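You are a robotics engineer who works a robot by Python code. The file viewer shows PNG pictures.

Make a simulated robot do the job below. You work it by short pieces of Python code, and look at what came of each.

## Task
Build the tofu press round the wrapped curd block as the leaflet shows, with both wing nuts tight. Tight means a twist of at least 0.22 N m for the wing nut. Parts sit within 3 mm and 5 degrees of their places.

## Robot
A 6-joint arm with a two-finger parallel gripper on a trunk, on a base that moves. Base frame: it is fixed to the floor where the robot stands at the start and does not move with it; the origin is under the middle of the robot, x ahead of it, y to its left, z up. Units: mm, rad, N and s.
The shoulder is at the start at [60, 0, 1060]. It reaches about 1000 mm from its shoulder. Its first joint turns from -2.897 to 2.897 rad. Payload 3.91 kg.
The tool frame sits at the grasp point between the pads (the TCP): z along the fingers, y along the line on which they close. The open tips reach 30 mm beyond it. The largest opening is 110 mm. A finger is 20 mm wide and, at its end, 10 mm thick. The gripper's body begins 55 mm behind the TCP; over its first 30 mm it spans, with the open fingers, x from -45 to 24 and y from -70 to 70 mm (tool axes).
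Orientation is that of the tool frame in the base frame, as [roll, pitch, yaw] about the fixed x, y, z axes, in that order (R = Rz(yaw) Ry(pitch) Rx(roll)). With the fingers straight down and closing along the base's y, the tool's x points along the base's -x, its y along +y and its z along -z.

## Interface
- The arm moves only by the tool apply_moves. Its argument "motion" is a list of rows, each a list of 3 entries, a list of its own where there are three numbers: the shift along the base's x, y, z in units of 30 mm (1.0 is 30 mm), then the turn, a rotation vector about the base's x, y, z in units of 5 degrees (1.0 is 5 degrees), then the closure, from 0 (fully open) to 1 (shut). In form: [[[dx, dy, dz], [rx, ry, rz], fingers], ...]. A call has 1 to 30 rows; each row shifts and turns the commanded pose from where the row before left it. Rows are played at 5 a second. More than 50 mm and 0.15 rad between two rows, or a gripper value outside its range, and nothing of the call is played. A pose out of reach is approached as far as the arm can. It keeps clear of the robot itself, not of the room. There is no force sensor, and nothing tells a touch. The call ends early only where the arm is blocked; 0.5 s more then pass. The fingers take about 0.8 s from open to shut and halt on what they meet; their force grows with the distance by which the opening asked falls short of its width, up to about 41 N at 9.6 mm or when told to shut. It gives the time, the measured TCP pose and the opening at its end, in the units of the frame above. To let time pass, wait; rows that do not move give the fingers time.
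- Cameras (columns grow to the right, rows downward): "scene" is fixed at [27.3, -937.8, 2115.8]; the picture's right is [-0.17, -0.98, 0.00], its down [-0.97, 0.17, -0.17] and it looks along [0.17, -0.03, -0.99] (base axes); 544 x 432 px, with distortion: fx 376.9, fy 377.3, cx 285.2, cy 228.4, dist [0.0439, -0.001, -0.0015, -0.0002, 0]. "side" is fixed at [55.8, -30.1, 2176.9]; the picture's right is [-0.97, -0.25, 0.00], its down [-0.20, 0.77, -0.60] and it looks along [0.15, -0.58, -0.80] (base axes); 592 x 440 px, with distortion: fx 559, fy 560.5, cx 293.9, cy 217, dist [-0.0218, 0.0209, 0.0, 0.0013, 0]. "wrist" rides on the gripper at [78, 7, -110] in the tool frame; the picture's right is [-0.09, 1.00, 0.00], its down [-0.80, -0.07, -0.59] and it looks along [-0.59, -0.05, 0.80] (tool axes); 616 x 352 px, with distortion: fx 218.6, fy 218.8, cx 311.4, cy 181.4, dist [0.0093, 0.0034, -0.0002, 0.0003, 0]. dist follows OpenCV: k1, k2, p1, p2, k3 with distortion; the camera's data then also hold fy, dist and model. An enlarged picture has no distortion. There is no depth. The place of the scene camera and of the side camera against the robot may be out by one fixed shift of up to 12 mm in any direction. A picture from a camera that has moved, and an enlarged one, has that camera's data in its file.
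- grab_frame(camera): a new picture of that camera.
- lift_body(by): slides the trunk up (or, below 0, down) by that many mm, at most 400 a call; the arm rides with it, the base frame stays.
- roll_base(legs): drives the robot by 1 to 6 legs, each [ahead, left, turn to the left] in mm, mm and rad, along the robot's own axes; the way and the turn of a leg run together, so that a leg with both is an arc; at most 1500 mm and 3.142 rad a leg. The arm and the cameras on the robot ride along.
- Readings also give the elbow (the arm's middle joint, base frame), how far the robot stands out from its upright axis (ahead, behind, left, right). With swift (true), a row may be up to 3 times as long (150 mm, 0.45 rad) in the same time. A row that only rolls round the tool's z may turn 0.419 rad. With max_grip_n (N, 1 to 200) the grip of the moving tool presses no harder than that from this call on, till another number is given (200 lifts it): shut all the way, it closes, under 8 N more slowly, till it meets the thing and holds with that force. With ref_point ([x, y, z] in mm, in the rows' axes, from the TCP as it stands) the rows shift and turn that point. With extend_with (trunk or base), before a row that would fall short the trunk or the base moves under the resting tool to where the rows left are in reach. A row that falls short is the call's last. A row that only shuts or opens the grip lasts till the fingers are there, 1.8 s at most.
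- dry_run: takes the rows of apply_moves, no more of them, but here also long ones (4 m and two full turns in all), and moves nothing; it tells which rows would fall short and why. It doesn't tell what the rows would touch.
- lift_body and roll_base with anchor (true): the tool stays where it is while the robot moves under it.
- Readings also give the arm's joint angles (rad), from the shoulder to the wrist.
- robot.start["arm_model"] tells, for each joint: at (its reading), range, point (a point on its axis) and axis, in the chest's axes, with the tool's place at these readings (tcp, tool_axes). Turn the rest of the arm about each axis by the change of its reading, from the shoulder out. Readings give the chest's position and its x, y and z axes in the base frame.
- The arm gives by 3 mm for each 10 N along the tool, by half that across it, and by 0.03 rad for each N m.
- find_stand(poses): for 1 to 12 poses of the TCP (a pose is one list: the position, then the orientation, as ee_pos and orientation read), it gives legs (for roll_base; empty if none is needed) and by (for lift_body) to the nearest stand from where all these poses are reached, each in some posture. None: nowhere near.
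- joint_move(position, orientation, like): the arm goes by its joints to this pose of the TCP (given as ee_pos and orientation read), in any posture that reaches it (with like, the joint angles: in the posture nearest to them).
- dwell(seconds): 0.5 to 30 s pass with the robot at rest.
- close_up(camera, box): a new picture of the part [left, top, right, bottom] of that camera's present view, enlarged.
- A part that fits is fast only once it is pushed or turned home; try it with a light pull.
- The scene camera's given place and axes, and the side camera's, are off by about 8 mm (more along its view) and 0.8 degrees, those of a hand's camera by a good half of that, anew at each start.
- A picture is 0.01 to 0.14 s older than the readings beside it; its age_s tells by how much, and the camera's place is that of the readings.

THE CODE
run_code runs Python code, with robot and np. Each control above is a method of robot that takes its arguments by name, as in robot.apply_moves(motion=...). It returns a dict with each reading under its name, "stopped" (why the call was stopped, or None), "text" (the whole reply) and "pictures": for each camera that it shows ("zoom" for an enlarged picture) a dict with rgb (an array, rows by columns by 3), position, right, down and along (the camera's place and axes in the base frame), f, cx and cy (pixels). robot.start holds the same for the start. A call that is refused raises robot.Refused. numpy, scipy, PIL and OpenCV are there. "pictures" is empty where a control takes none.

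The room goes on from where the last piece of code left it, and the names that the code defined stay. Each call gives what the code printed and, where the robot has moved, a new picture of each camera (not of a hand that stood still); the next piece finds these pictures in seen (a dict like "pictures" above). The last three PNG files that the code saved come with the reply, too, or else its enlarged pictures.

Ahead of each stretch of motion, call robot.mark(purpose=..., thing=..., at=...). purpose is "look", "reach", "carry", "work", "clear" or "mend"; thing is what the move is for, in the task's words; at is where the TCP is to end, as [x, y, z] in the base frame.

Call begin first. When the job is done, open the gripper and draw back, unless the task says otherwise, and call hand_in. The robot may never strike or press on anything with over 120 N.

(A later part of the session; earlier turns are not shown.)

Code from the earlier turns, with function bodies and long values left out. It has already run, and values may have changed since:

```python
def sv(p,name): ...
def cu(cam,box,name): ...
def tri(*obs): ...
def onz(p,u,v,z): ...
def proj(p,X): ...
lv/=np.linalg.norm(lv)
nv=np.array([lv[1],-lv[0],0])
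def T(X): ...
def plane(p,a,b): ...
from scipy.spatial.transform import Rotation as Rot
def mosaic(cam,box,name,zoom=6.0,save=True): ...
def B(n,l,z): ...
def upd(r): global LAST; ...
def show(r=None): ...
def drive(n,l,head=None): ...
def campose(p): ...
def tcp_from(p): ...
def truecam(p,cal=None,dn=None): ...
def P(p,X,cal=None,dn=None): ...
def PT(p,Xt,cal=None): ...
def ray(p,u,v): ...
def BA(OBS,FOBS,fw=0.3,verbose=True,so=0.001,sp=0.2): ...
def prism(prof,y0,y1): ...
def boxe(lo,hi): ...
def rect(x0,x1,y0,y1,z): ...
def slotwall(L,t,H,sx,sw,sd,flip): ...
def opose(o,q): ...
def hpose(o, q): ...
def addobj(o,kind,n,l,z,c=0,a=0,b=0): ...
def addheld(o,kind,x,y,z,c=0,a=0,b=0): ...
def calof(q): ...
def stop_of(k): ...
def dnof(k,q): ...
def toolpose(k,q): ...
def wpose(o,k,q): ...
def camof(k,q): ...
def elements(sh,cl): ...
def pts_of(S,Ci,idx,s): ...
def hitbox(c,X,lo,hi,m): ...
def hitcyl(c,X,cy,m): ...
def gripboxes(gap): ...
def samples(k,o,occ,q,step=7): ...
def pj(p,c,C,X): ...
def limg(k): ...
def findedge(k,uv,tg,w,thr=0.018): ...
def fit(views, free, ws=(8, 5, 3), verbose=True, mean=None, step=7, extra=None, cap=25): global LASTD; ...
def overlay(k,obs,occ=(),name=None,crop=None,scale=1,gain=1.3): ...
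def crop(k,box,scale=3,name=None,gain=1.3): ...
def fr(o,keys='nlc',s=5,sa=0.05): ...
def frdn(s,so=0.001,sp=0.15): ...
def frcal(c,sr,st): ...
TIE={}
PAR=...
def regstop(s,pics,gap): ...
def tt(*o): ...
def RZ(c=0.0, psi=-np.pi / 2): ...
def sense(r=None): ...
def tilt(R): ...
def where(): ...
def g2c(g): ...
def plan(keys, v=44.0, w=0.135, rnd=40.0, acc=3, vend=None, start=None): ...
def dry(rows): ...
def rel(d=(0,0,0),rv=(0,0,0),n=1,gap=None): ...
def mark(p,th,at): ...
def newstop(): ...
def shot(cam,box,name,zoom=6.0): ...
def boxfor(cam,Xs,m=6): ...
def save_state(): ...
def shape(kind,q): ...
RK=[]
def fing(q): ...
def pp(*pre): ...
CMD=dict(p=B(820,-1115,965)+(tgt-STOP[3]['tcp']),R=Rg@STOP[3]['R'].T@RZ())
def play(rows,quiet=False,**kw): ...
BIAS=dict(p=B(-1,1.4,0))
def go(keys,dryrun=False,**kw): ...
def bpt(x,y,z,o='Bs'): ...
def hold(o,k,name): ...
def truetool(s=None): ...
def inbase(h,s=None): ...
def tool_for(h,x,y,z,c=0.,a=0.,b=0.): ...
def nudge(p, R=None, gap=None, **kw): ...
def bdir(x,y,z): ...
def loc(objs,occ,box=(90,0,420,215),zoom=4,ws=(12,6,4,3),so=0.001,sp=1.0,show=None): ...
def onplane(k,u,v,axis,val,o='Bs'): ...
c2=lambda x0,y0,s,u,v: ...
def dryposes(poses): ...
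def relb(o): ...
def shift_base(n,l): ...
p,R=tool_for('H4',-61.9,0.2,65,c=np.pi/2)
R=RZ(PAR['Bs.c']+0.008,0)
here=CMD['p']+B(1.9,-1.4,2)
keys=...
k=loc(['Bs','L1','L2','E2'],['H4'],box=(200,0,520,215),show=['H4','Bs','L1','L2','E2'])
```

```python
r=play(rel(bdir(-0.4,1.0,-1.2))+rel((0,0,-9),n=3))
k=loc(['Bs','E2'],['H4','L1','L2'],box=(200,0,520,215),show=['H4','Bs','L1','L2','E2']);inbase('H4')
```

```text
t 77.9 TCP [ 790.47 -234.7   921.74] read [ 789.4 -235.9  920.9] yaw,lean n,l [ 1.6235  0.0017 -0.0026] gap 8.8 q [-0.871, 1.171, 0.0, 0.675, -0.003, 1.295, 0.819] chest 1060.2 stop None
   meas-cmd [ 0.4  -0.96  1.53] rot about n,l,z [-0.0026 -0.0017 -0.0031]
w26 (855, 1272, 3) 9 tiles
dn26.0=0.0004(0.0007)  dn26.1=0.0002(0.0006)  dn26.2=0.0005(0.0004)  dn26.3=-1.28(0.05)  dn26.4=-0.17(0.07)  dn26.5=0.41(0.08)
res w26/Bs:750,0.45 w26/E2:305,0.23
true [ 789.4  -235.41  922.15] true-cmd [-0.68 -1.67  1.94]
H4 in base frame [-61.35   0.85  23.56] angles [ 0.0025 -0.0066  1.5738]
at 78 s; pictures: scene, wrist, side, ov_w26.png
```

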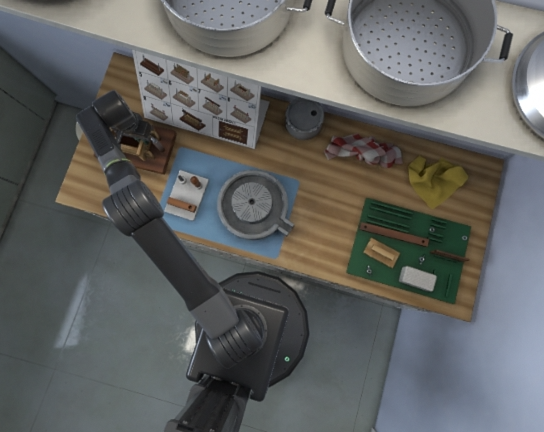

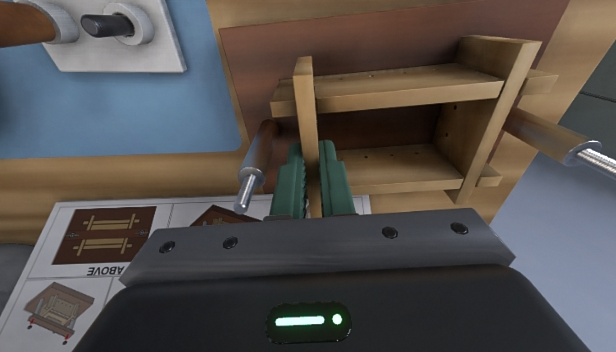

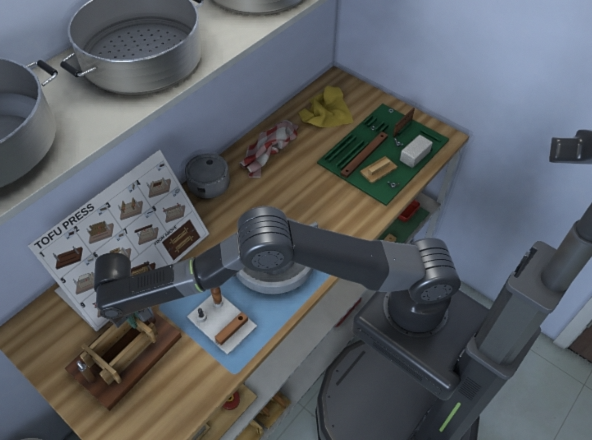

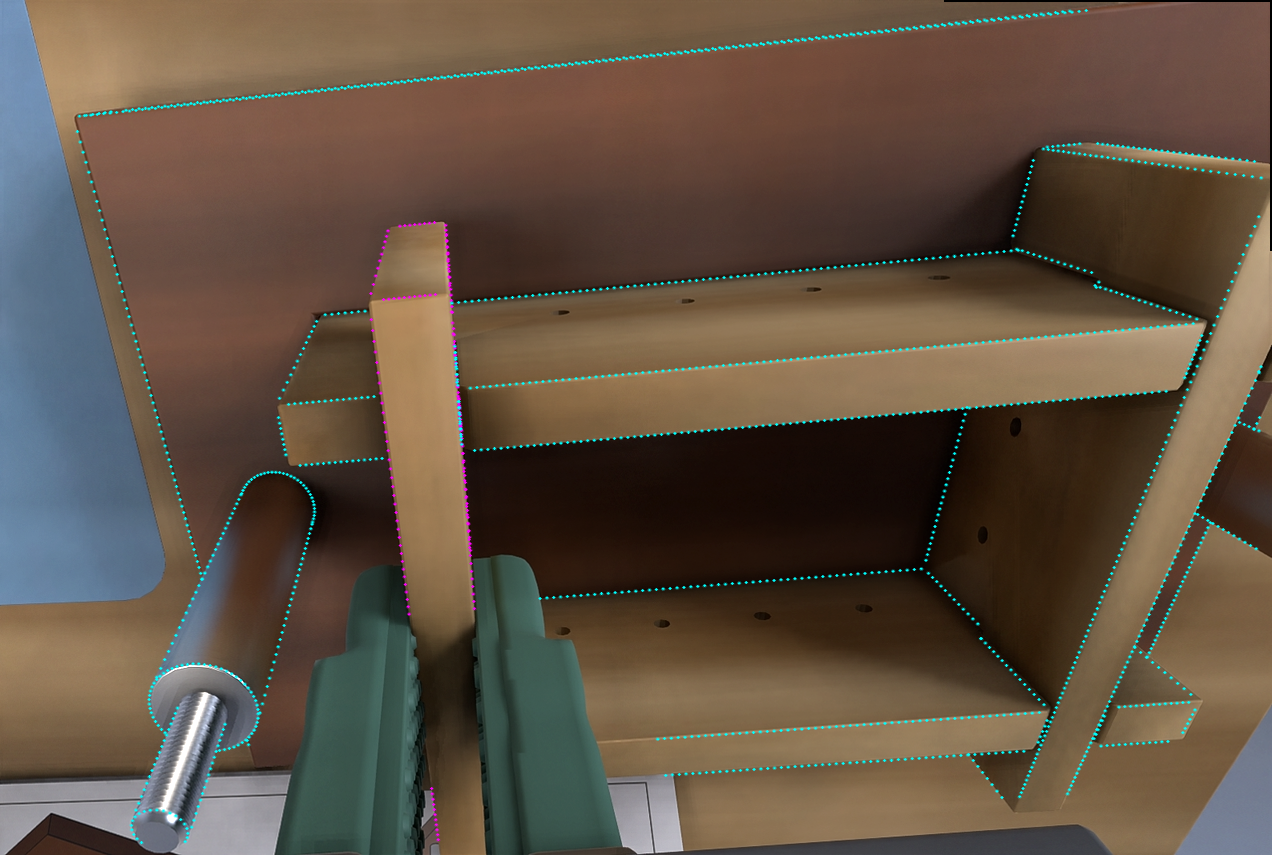

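```python
r=play(plan([(CMD['p']+B(*bdir(-0.2,-0.2,-26.5)),)],start=(CMD['p'],CMD['R']),v=8,acc=1.5))
k=loc(['Bs'],['H4','L1','L2','E2'],box=(200,0,560,215));x,e=inbase('H4')
fit({k:(['L1','L2','E2'],['H4','Bs'])},{**fr('L1','nlac',0.7,0.004),**fr('L2','nlac',0.7,0.004),**fr('E2','nlzc',0.5,0.003)},ws=(8,5,3));relb('L1');relb('L2');relb('E2')
overlay(k,['H4','Bs','L1','L2','E2'])
```

```text
t 78.9 TCP [ 789.32 -236.62  898.97] read [ 790.5 -236.1  899.4] yaw,lean n,l [ 1.6252  0.006  -0.0019] gap 8.8 q [-0.871, 1.196, 0.0, 0.689, -0.005, 1.25, 0.819] chest 1060.4 stop None
   meas-cmd [-0.97 -2.69  5.27] rot about n,l,z [-0.0019 -0.006  -0.0014]
w27 (855, 1427, 3) 9 tiles
dn27.0=0.0006(0.0008)  dn27.1=-0.0011(0.0007)  dn27.2=0.0004(0.0004)  dn27.3=0.33(0.05)  dn27.4=0.23(0.08)  dn27.5=0.33(0.13)
res w27/Bs:711,0.64
true [ 789.52 -236.27  899.31] true-cmd [-0.77 -2.34  5.6 ]
H4 in base frame [-62.13   0.41   0.73] angles [ 0.0014 -0.0011  1.5754]
L1.n=824.57(0.26)  L1.l=-172.35(0.13)  L1.a=-0.0001(0.0036)  L1.c=0.0497(0.0019)  L2.n=753.09(0.17)  L2.l=-176.27(0.05)  L2.a=0.0004(0.0028)  L2.c=0.0514(0.0005)  E2.n=785.68(0.05)  E2.l=-112.64(0.15)  E2.z=831.55(0.16)  E2.c=1.6237(0.0013)
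res w27/L1:115,0.08 w27/L2:399,0.29 w27/E2:314,0.19
L1 in base [ -0.06 -35.2   -5.15] [-0.0001  0.     -0.0002]
L2 in base [-0.43 36.39 -5.42] [0.0004 0.     0.0015]
E2 in base [61.5   0.67  0.86] [0.     0.     1.5739]
at 79 s; pictures: scene, wrist, side, ov_w27.png
```

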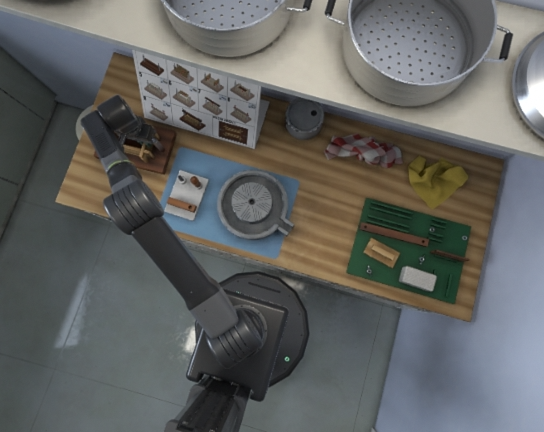

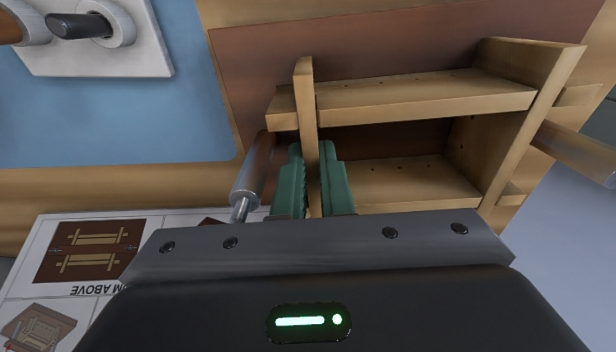

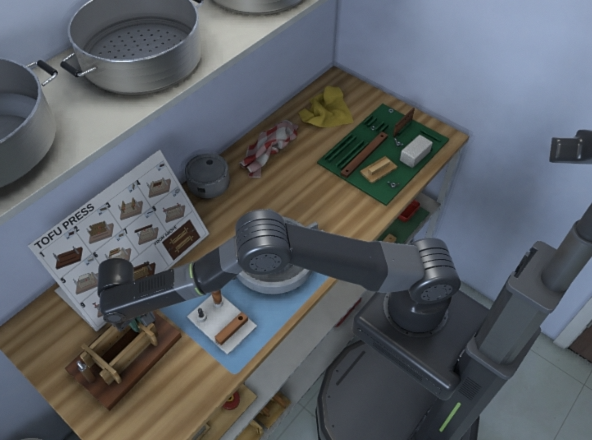

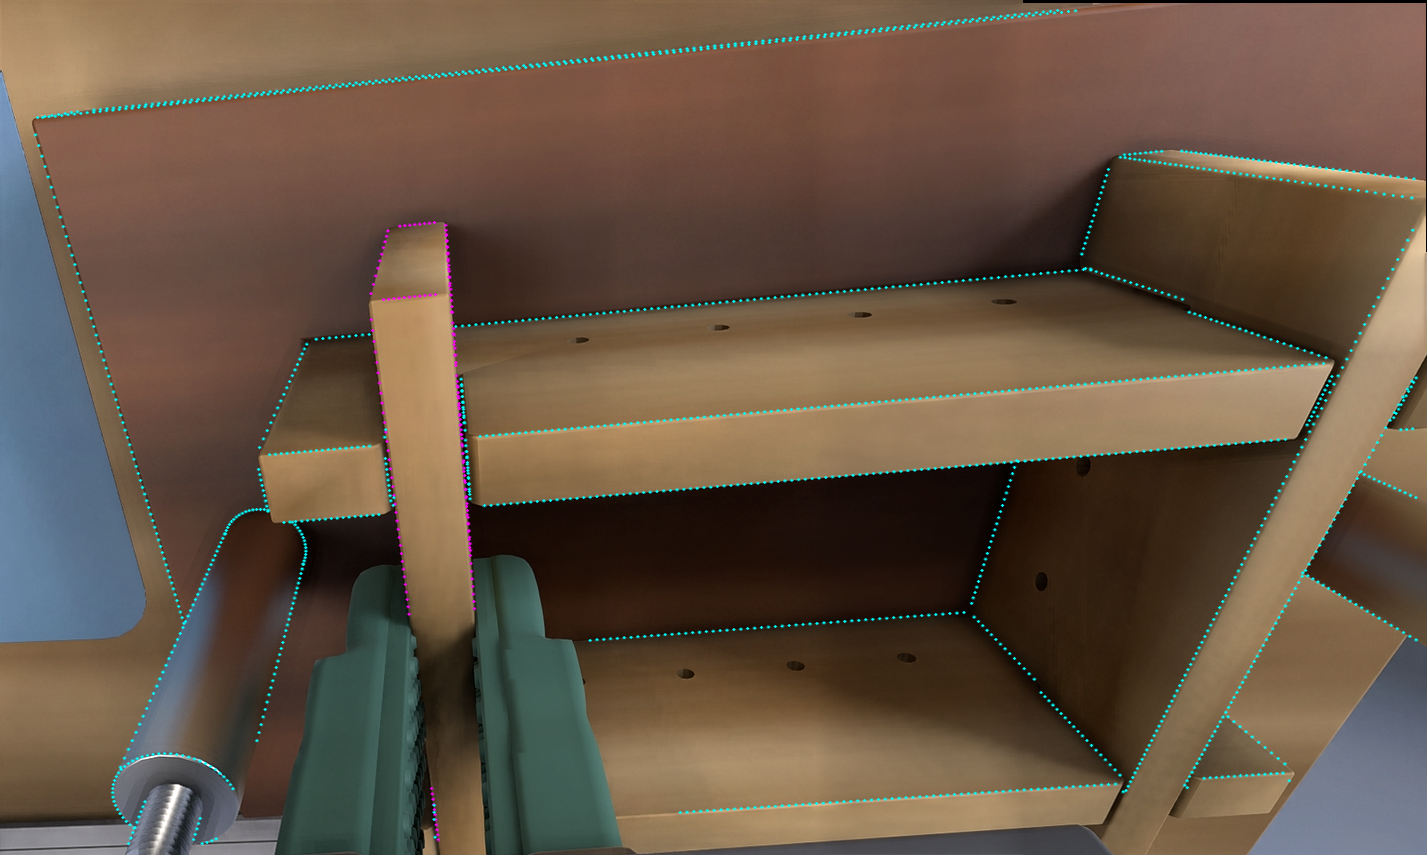

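```python
X=bpt(*x);TIE.pop('E1.z');addobj('E1','end',X@nv,X@lv,X[2],c=PAR['Bs.c']+e[2])
BOX=['Bs','L1','L2','E1','E2'];save_state()
BM=B(1.9,-1.3,1.8);BP=B(-0.5,-2.0,2.0)
BIAS['p']=BM
here=CMD['p']+BIAS['p']
mark('clear','end wall',here+[0,0,110])
play(rel((0,0,3),n=1)+rel(gap=19),quiet=True)
tgt=B(PAR['F.n'],PAR['F.l']+3,PAR['mat.z']+PAR['fW']+16);Rg=RZ(PAR['F.c']+0.005)
here=CMD['p']+BIAS['p']
mark('reach','drain floor',tgt)
keys=[([here[0],here[1],1005],),(B(725,-1220,990),Rg,30),([tgt[0],tgt[1],945],),(tgt,)]
go(keys,dryrun=True,rnd=[22,60,30],v=[44,49,44,32],acc=2.5)
r=go(keys,rnd=[22,60,30],v=[44,49,44,32],acc=2.5)
k=loc(['F','K','W1','W2','N2'],RK[4:],box=(100,0,470,215),show=['F','K','Rb','W1','W2','N2'])
print('target',T(tgt))
```

```text
29 rows: every row is in reach
t 86.6 TCP [  709.59 -1330.94   885.74] read [  709.7 -1330.3   884.7] yaw,lean n,l [ 0.0082 -0.0015 -0.0029] gap 29.7 q [0.855, 1.26, 0.0, 0.592, -0.003, 1.286, 0.709] chest 1060.0 stop None
   meas-cmd [-1.57 -0.96  3.26] rot about n,l,z [-0.0029  0.0015 -0.0031]
w28 (855, 1470, 3) 9 tiles
dn28.0=-0.0004(0.0007)  dn28.1=-0.0008(0.0007)  dn28.2=0.0006(0.0005)  dn28.3=0.51(0.05)  dn28.4=-0.20(0.06)  dn28.5=-0.71(0.10)
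res w28/F:185,0.45 w28/K:230,0.94 w28/W1:91,0.94 w28/W2:78,0.30 w28/N2:95,0.98
true [  710.13 -1330.9    885.02] true-cmd [-1.02 -0.92  2.55]
target [  713.1 -1331.3   884.3]
at 87 s; pictures: scene, wrist, side, ov_w28.png
```

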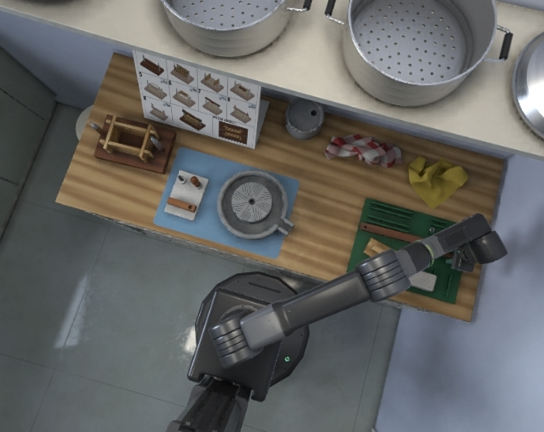

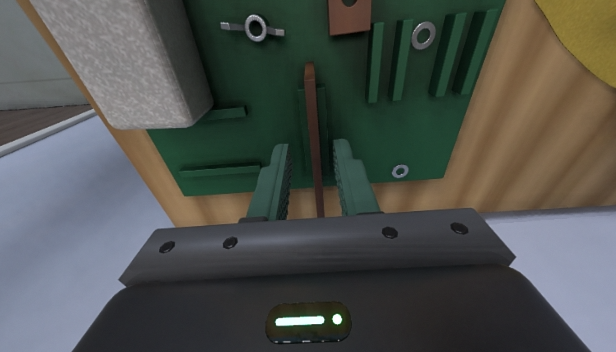

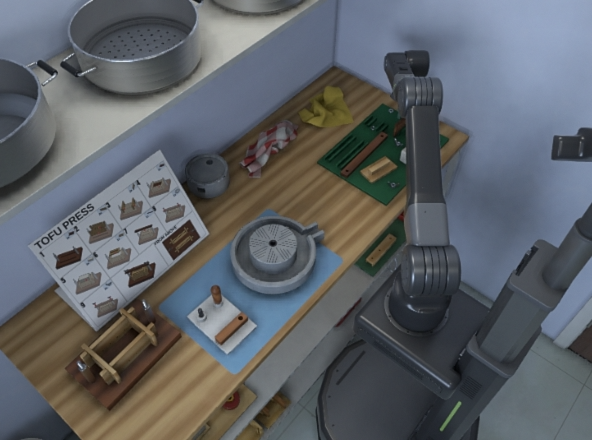

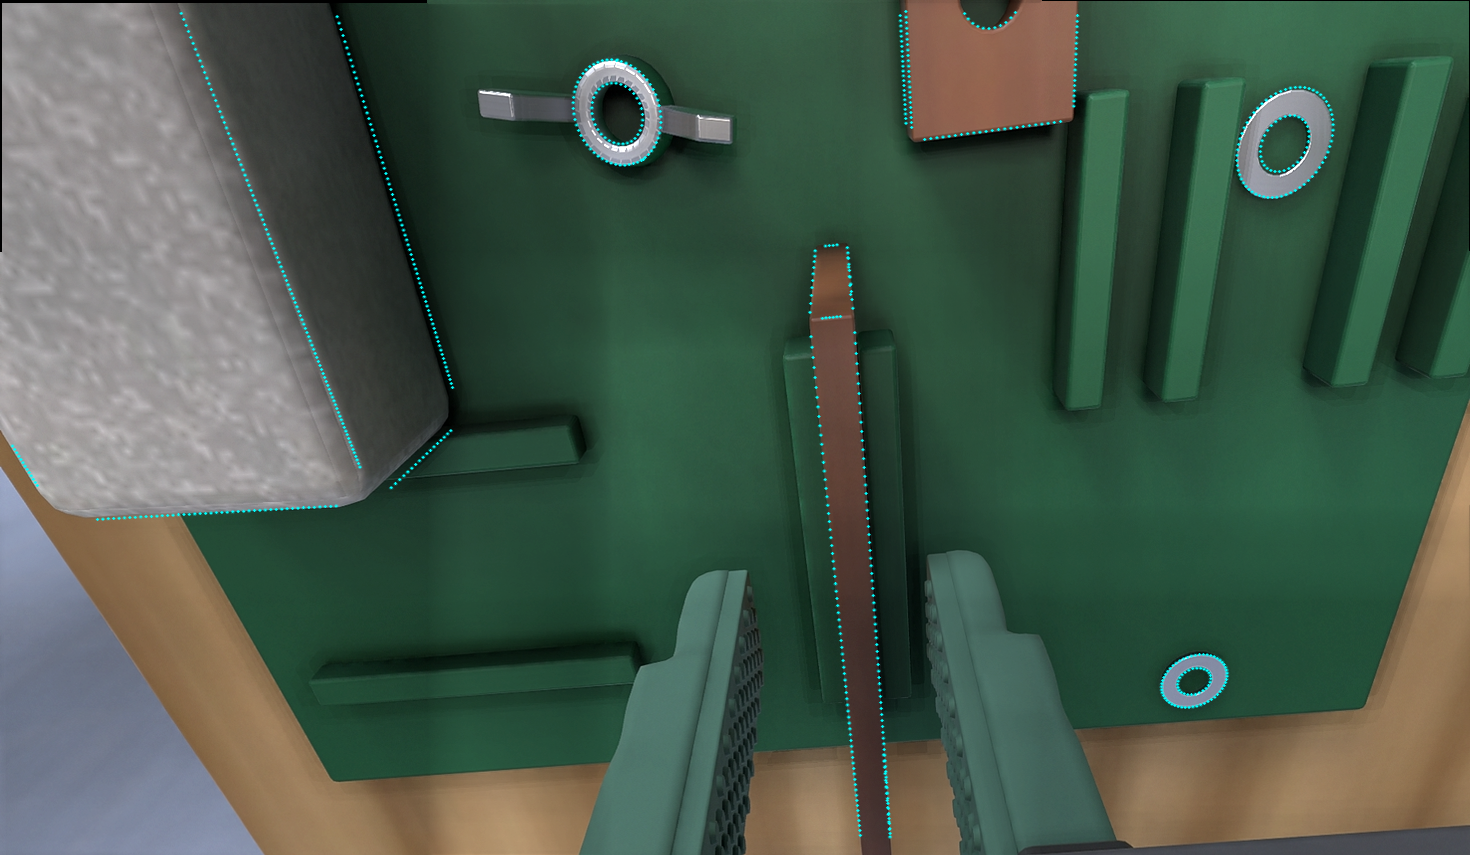

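```python
shot('wrist',[100,170,616,300],'w28b',zoom=2)
shot('side',[350,30,490,150],'d28',zoom=4)
shot('scene',[420,170,544,300],'s28',zoom=4)
r=play(rel((2.5,0,-0.5),gap=18)+rel(gap=0))
k=loc(['K','W1','W2','N2'],RK[4:]+['F'],box=(100,0,470,215))
fit({k:(['F'],RK[4:])},{**fr('F','nlc',1.5,0.005),'F.a':0.005},ws=(10,5,3))
hold('F',k,'H5');overlay(k,['H5','K','W1','W2','N2'],RK[4:])
```

```text
w28b (350, 1016, 3) 2 tiles
d28 (485, 593, 3) 2 tiles
s28 (516, 536, 3) 2 tiles
t 87.3 TCP [  712.66 -1331.08   884.17] read [  712.5 -1331.3   885.2] yaw,lean n,l [ 0.0065 -0.0024 -0.0007] gap 4.6 q [0.853, 1.267, 0.0, 0.576, -0.003, 1.297, 0.71] chest 1060.0 stop None
   meas-cmd [-1.  -1.1  2.2] rot about n,l,z [-0.0007  0.0024 -0.0048]
w29 (855, 1470, 3) 9 tiles
dn29.0=-0.0001(0.0008)  dn29.1=0.0000(0.0009)  dn29.2=0.0014(0.0005)  dn29.3=0.38(0.09)  dn29.4=-0.44(0.08)  dn29.5=1.18(0.11)
res w29/K:219,1.01 w29/W1:95,0.98 w29/W2:79,0.25 w29/N2:95,0.81
true [  713.2  -1331.31   885.36] true-cmd [-0.46 -1.33  3.39]
F.n=713.10(0.14)  F.l=-1334.06(0.09)  F.c=0.0089(0.0017)  F.a=0.0022(0.0021)
res w29/F:113,0.45
H5.x=-2.68  H5.y=0.06  H5.z=75.33  H5.a=-0.0002  H5.b=-0.0008  H5.c=0.0010
at 87 s; pictures: scene, wrist, side, d28.png, s28.png, ov_w29.png
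```

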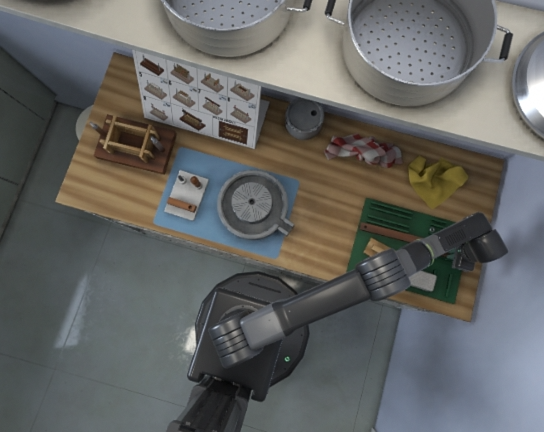

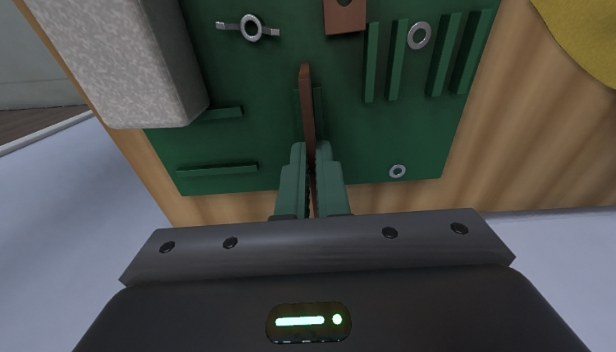

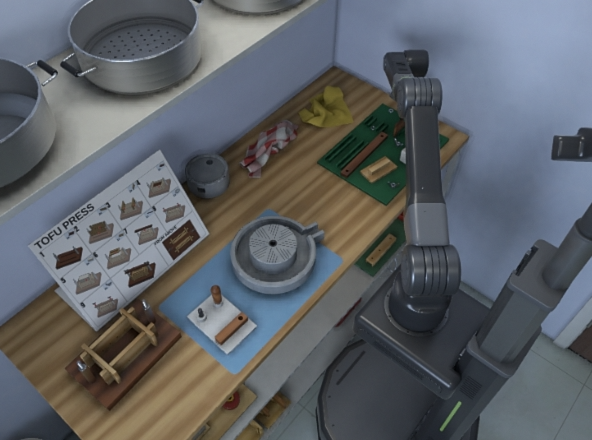

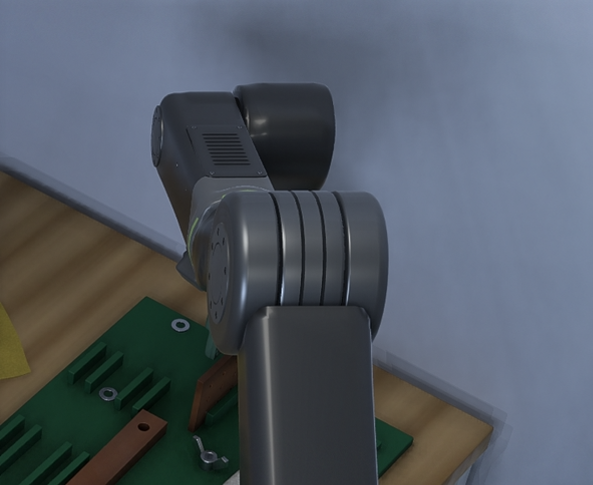

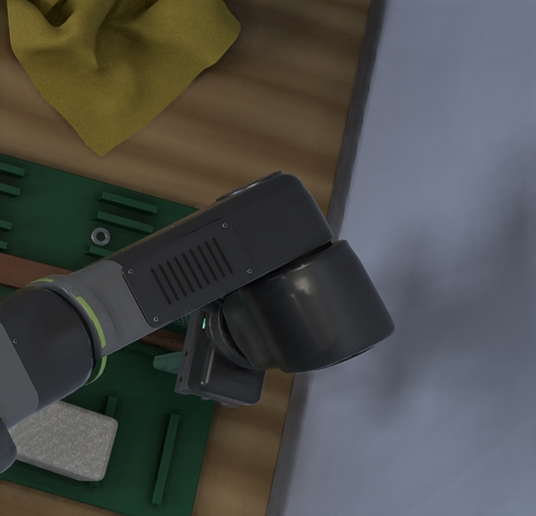

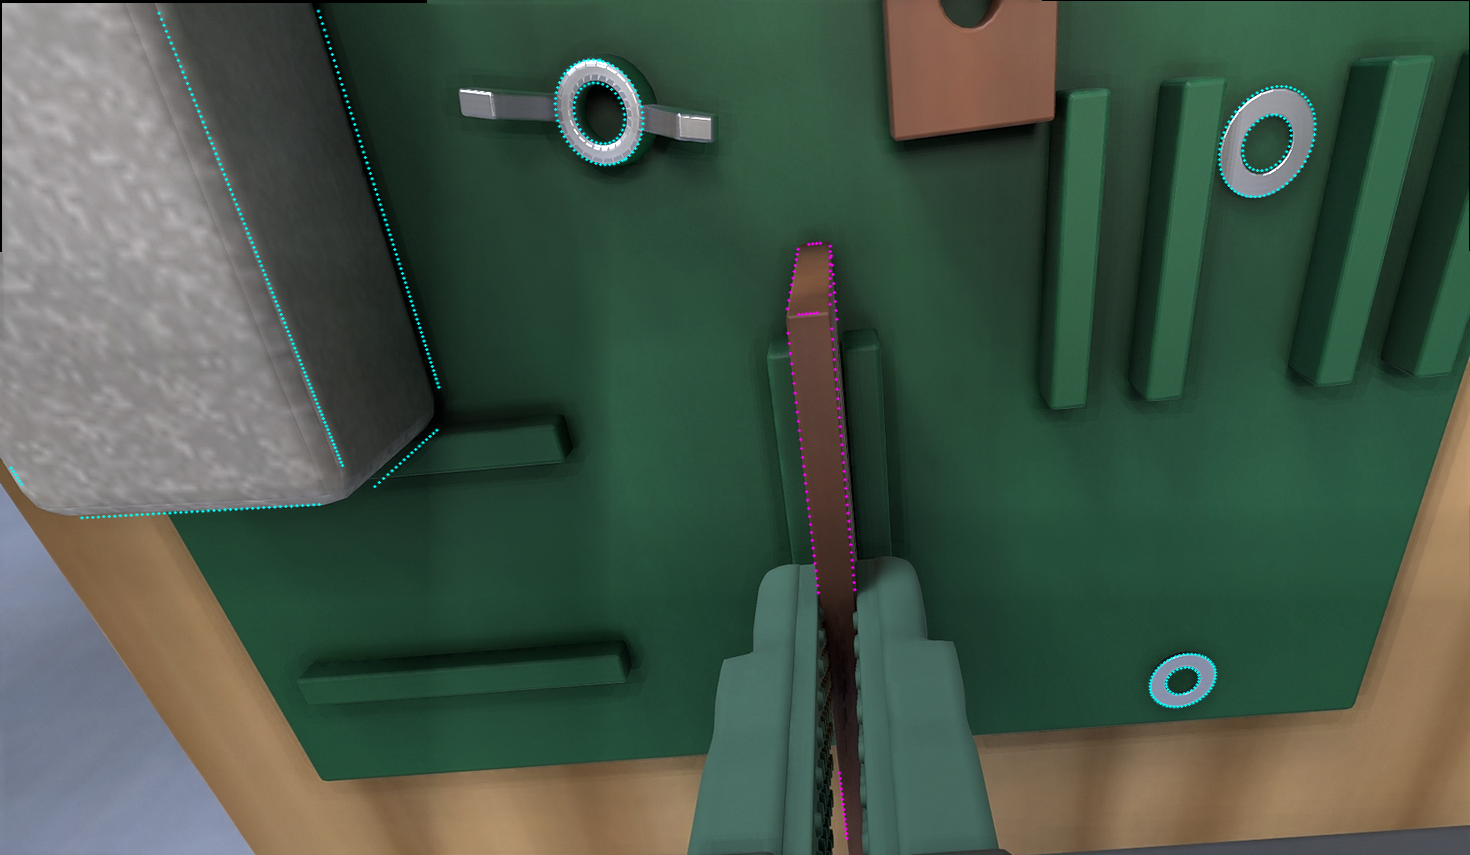

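```python
TH=np.radians(25)
fin=np.array([-0.3,-26.9,2.0]);ax=np.array([0,np.sin(TH),np.cos(TH)])
p,R=tool_for('H5',*(fin+72*ax),a=-TH);pf,_=tool_for('H5',*fin,a=-TH)
R=Rot.from_rotvec([0,0,0.005]).as_matrix()@R
print(T(p),T(pf),tilt(R))
BIAS['p']=BP
here=CMD['p']+BIAS['p']
keys=[([here[0],here[1],950],),(B(725,-1180,1020),),(p+B(0,-20,68),R),(p,)]
go(keys,dryrun=True,rnd=[30,60,16],v=[44,49,49,28],acc=2.5)
dryposes([(B(725,-1180,1020),RZ()),(p,R),(pf,R)])
```

```text
[ 753.9 -173.4  966.2] [ 784.3 -171.8  901. ] [0.0536 0.4218 0.0223]
29 rows: every row is in reach
every row is in reach
at 87 s; pictures: scene, wrist, side
```

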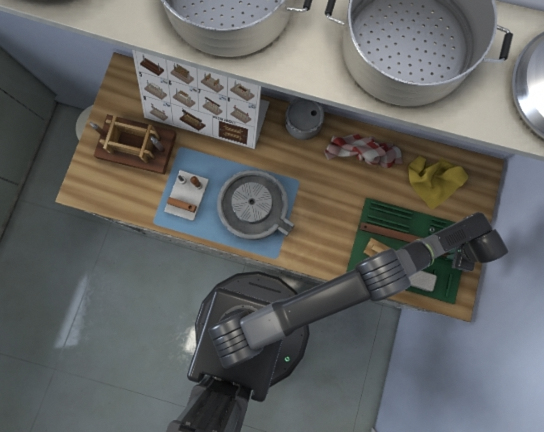

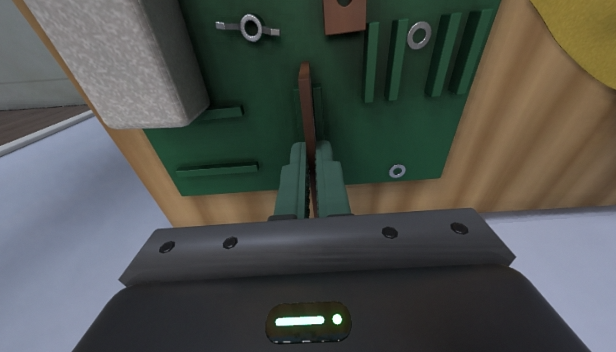

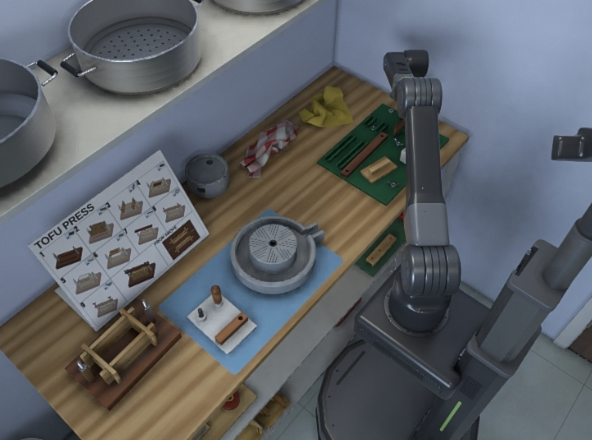

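```python
mark('carry','drain floor',pf)
r=go(keys,rnd=[30,60,16],v=[44,49,49,28],acc=2.5)
k=loc(BOX,['H5'],box=(170,0,460,215))
fit({k:(['H5'],BOX)},{'H5.x':1.0,'H5.y':0.3,'H5.z':0.5,'H5.b':0.005,'H5.c':0.003,'H5.a':0.003},ws=(8,5,3))
inbase('H5');overlay(k,['H5']+BOX)
```

```text
t 94.3 TCP [ 755.28 -172.45  964.94] read [ 754.3 -174.1  963.7] yaw,lean n,l [0.0531 0.4176 0.0235] gap 4.6 q [-1.051, 1.066, 0.0, 0.899, -0.438, 0.976, 2.782] chest 1060.5 stop None
   meas-cmd [ 0.85 -1.1   0.74] rot about n,l,z [ 0.0015  0.0047 -0.0005]
w30 (855, 1154, 3) 9 tiles
dn30.0=-0.0001(0.0007)  dn30.1=0.0005(0.0007)  dn30.2=-0.0006(0.0004)  dn30.3=-1.47(0.07)  dn30.4=-1.21(0.08)  dn30.5=-0.55(0.11)
res w30/Bs:370,0.60 w30/L1:212,0.18 w30/L2:190,0.20 w30/E1:88,0.38 w30/E2:264,0.69
true [ 754.49 -174.19  964.39] true-cmd [ 0.06 -2.83  0.19]
H5.x=-2.58(0.17)  H5.y=0.12(0.08)  H5.z=75.23(0.48)  H5.b=-0.0027(0.0027)  H5.c=-0.0001(0.0014)  H5.a=-0.0008(0.0014)
res w30/H5:143,0.14
H5 in base frame [-0.83  3.33 65.39] angles [-0.4318 -0.0037  0.0038]
at 94 s; pictures: scene, wrist, side, ov_w30.png
```

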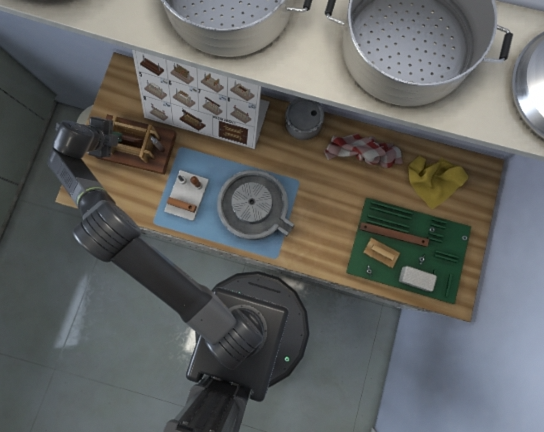

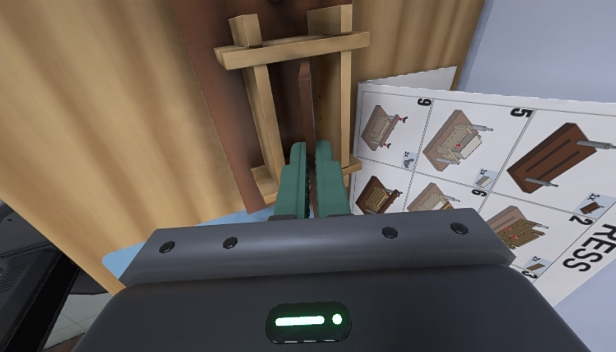

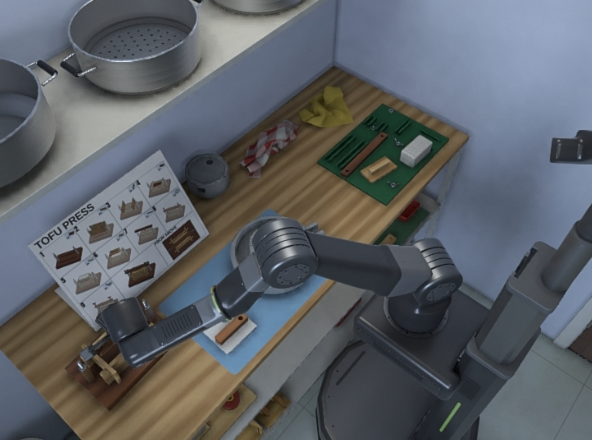

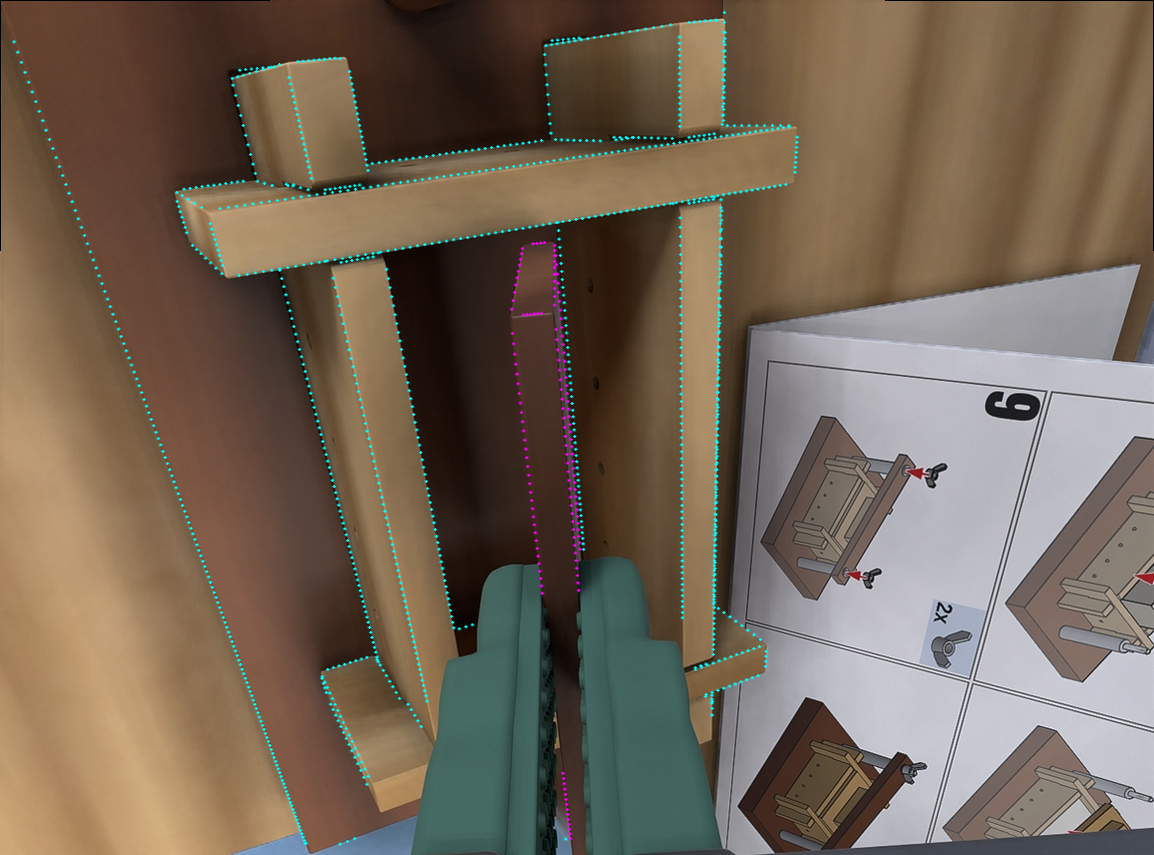

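```python
d=-13*ax+[0.5,0,0]
r=play(rel(bdir(*d),n=3))
k=loc(BOX,['H5'],box=(170,0,460,215),show=['H5']+BOX);inbase('H5')
```

```text
t 95.4 TCP [ 759.79 -172.51  955.02] read [ 760.5 -172.9  953.6] yaw,lean n,l [0.0516 0.4173 0.0206] gap 4.6 q [-1.044, 1.087, 0.0, 0.887, -0.44, 0.967, 2.782] chest 1060.5 stop None
   meas-cmd [-0.1  -1.92  2.59] rot about n,l,z [-0.0009  0.005  -0.002 ]
w31 (855, 1154, 3) 9 tiles
dn31.0=0.0001(0.0007)  dn31.1=-0.0006(0.0007)  dn31.2=-0.0001(0.0004)  dn31.3=-0.23(0.07)  dn31.4=-0.36(0.07)  dn31.5=-0.53(0.10)
res w31/Bs:281,0.57 w31/L1:212,0.30 w31/L2:192,0.30 w31/E1:89,0.28 w31/E2:281,0.33
true [ 759.74 -172.93  954.49] true-cmd [-0.16 -2.35  2.06]
H5 in base frame [ 0.   -2.   55.51] angles [-0.4324 -0.0018  0.0027]
at 95 s; pictures: scene, wrist, side, ov_w31.png
```

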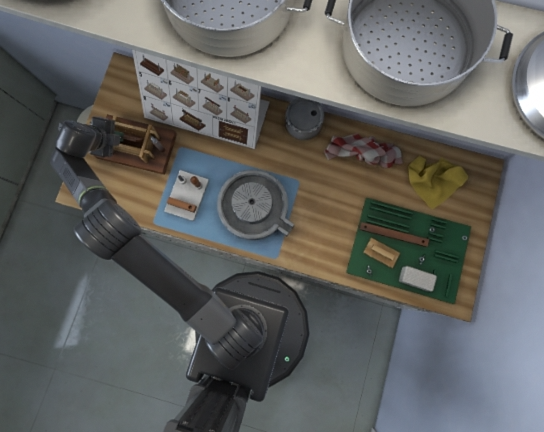

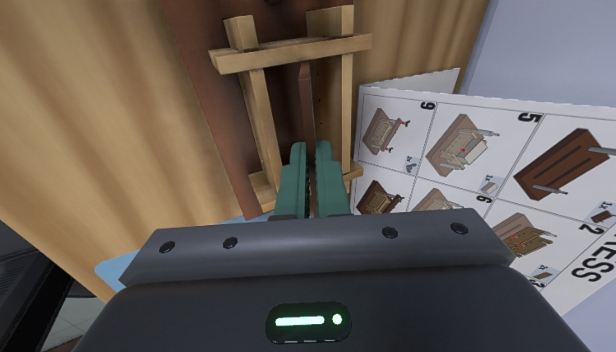

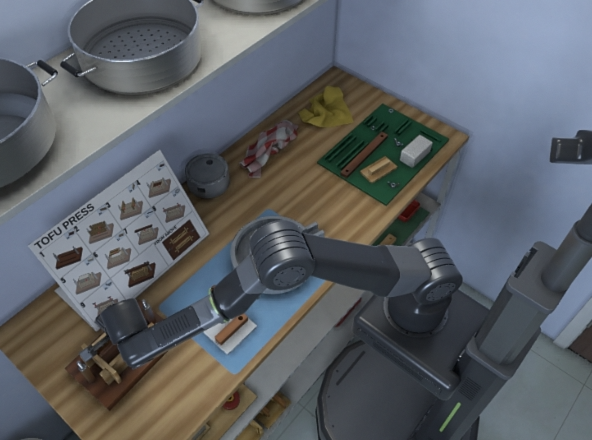

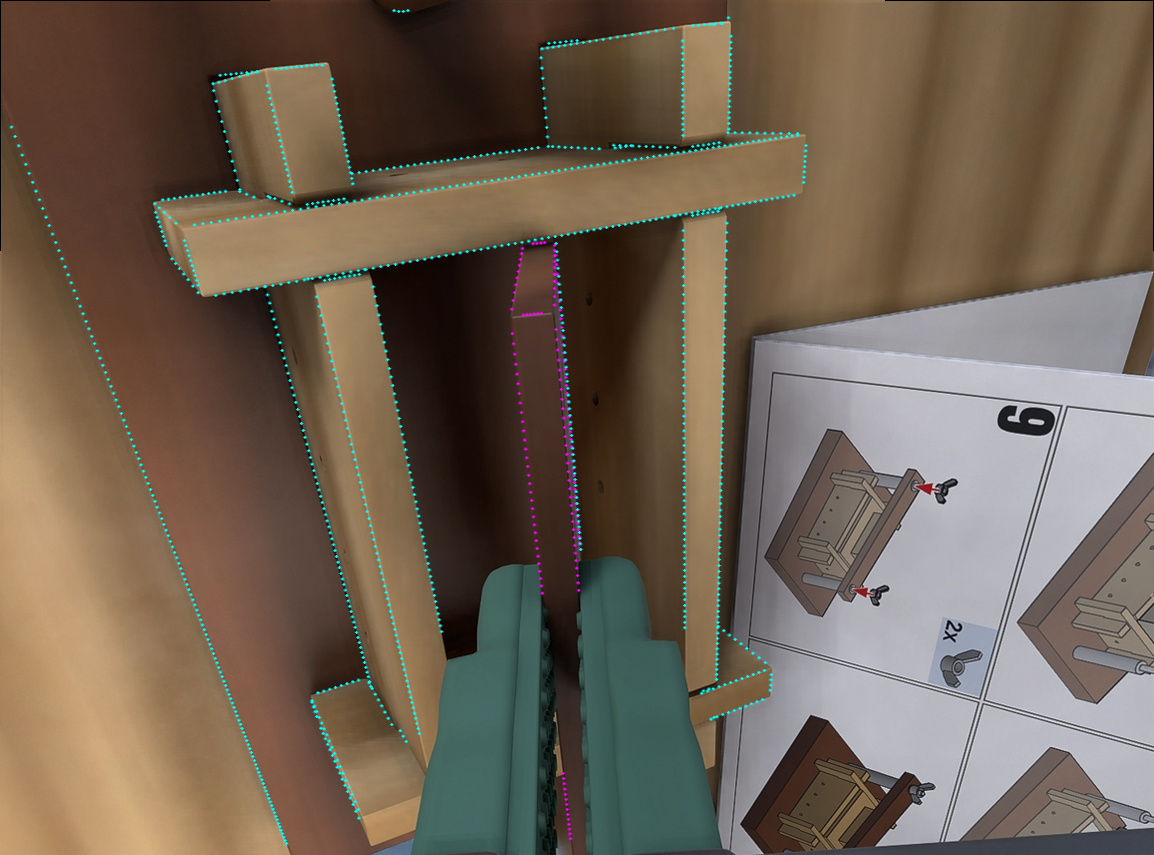

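```python
d=np.array([-0.3,-26.9,2.3])-[0,-2.0,55.5]
r=play(plan([(CMD['p']+B(*bdir(*d)),)],start=(CMD['p'],CMD['R']),v=14,acc=2.5))
k=loc(BOX,['H5'],box=(130,0,500,215),show=['H5']+BOX);inbase('H5')
```

```text
t 97.0 TCP [ 785.51 -169.75  900.73] read [ 785.6 -171.5  900.8] yaw,lean n,l [0.0511 0.4182 0.022 ] gap 4.6 q [-1.014, 1.194, 0.0, 0.829, -0.45, 0.911, 2.777] chest 1060.5 stop None
   meas-cmd [ 0.73 -0.11  1.51] rot about n,l,z [ 0.0007  0.004  -0.0024]
w32 (855, 1470, 3) 9 tiles
dn32.0=-0.0002(0.0006)  dn32.1=0.0001(0.0006)  dn32.2=0.0005(0.0004)  dn32.3=-1.87(0.03)  dn32.4=-0.58(0.03)  dn32.5=0.22(0.06)
res w32/Bs:220,0.45 w32/L1:236,0.17 w32/L2:211,0.45 w32/E1:32,0.41 w32/E2:383,0.36
true [ 784.08 -171.09  900.95] true-cmd [-0.7  -1.45  1.73]
H5 in base frame [  0.71 -26.44   1.99] angles [-0.4329 -0.0029  0.0029]
at 97 s; pictures: scene, wrist, side, ov_w32.png
```

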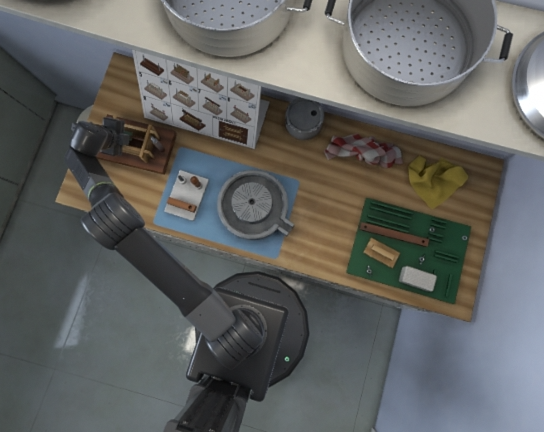

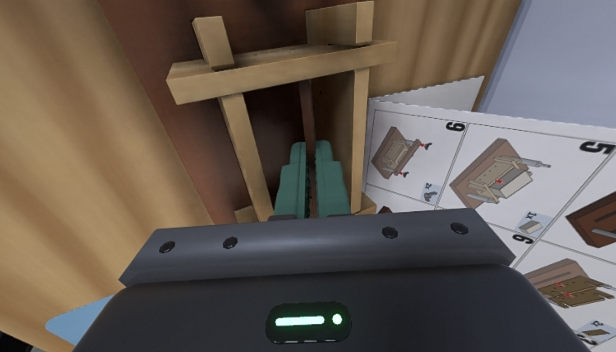

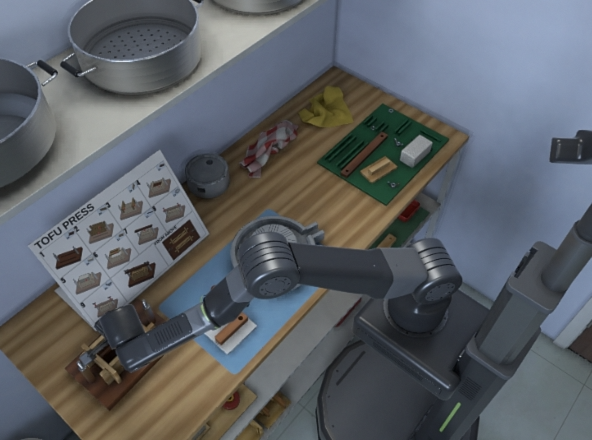

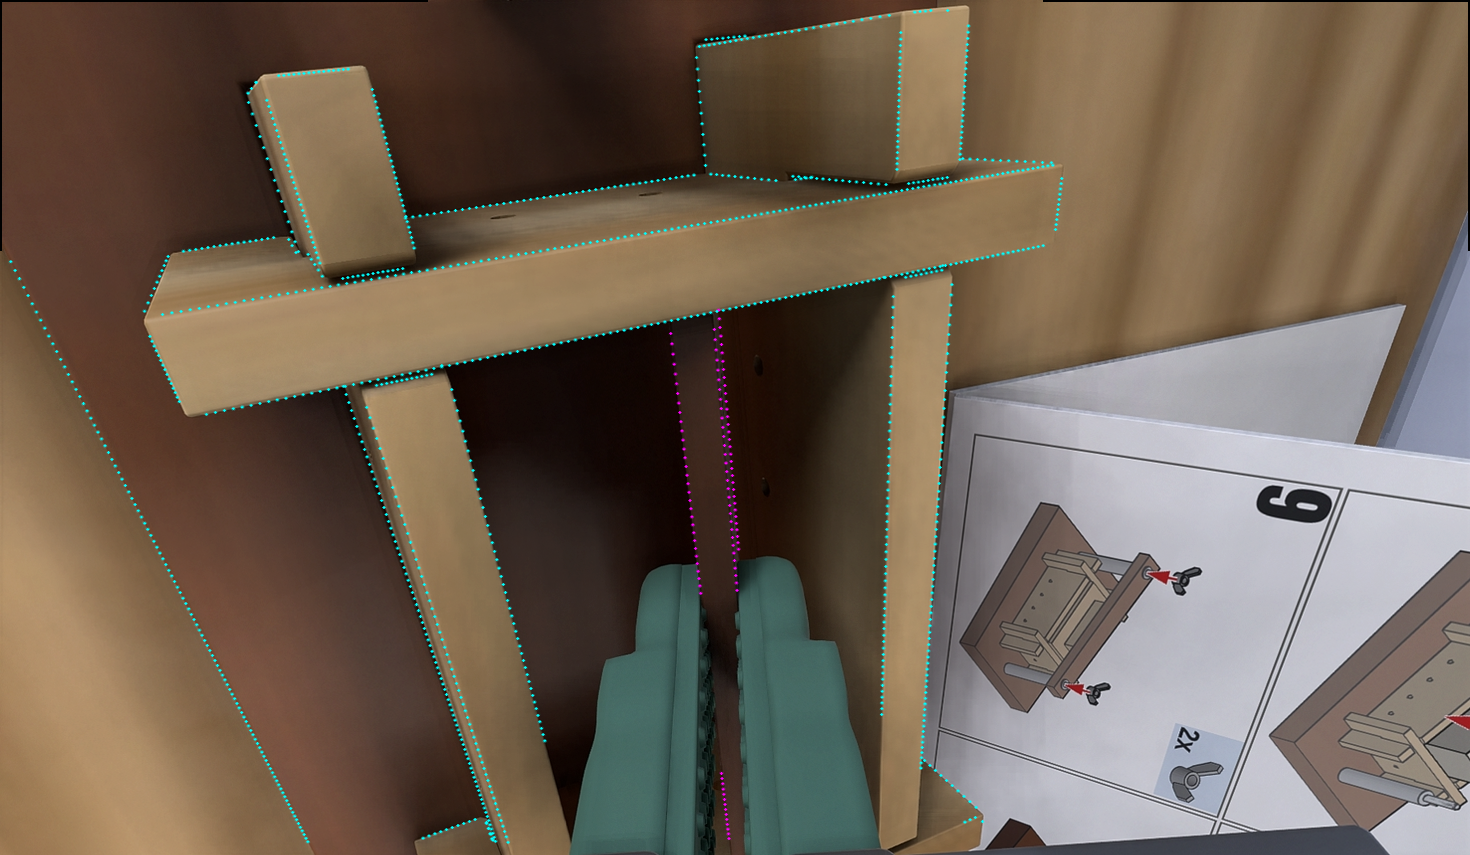

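```python
play(rel(bdir(-0.8,-0.8,0))+rel(gap=13),quiet=True)
here=CMD['p']+BIAS['p'];axw=B(*bdir(*ax))
mark('clear','drain floor',here+[0,0,80])
keys=[(here+45*axw,),(bpt(-8,4,150),RZ(PAR['Bs.c']),50)]
r=go(keys,rnd=[15],v=[30,30],acc=1.5)
k=loc(BOX,[],box=(200,0,420,215),zoom=5,show=BOX)
shot('side',[60,290,190,415],'d33')
```

```text
t 99.4 TCP [ 786.64 -180.61  980.92] read [ 786.8 -181.1  980.9] yaw,lean n,l [ 0.0487 -0.0027 -0.0001] gap 49.6 q [-0.918, 1.229, 0.0, 0.377, 0.002, 1.534, 2.442] chest 1060.5 stop None
   meas-cmd [ 0.32 -0.38  2.22] rot about n,l,z [-0.0001  0.0027 -0.0011]
w33 (1068, 1097, 3) 8 tiles
dn33.0=-0.0019(0.0006)  dn33.1=-0.0008(0.0006)  dn33.2=0.0010(0.0003)  dn33.3=-0.75(0.08)  dn33.4=-1.34(0.07)  dn33.5=0.72(0.08)
res w33/Bs:504,0.43 w33/L1:202,0.61 w33/L2:268,0.59 w33/E1:138,0.28 w33/E2:348,0.40
true [ 786.55 -182.14  981.63] true-cmd [ 0.23 -1.92  2.93]
d33 (760, 788, 3) 4 tiles
at 99 s; pictures: scene, wrist, side, ov_w33.png, d33.png
```

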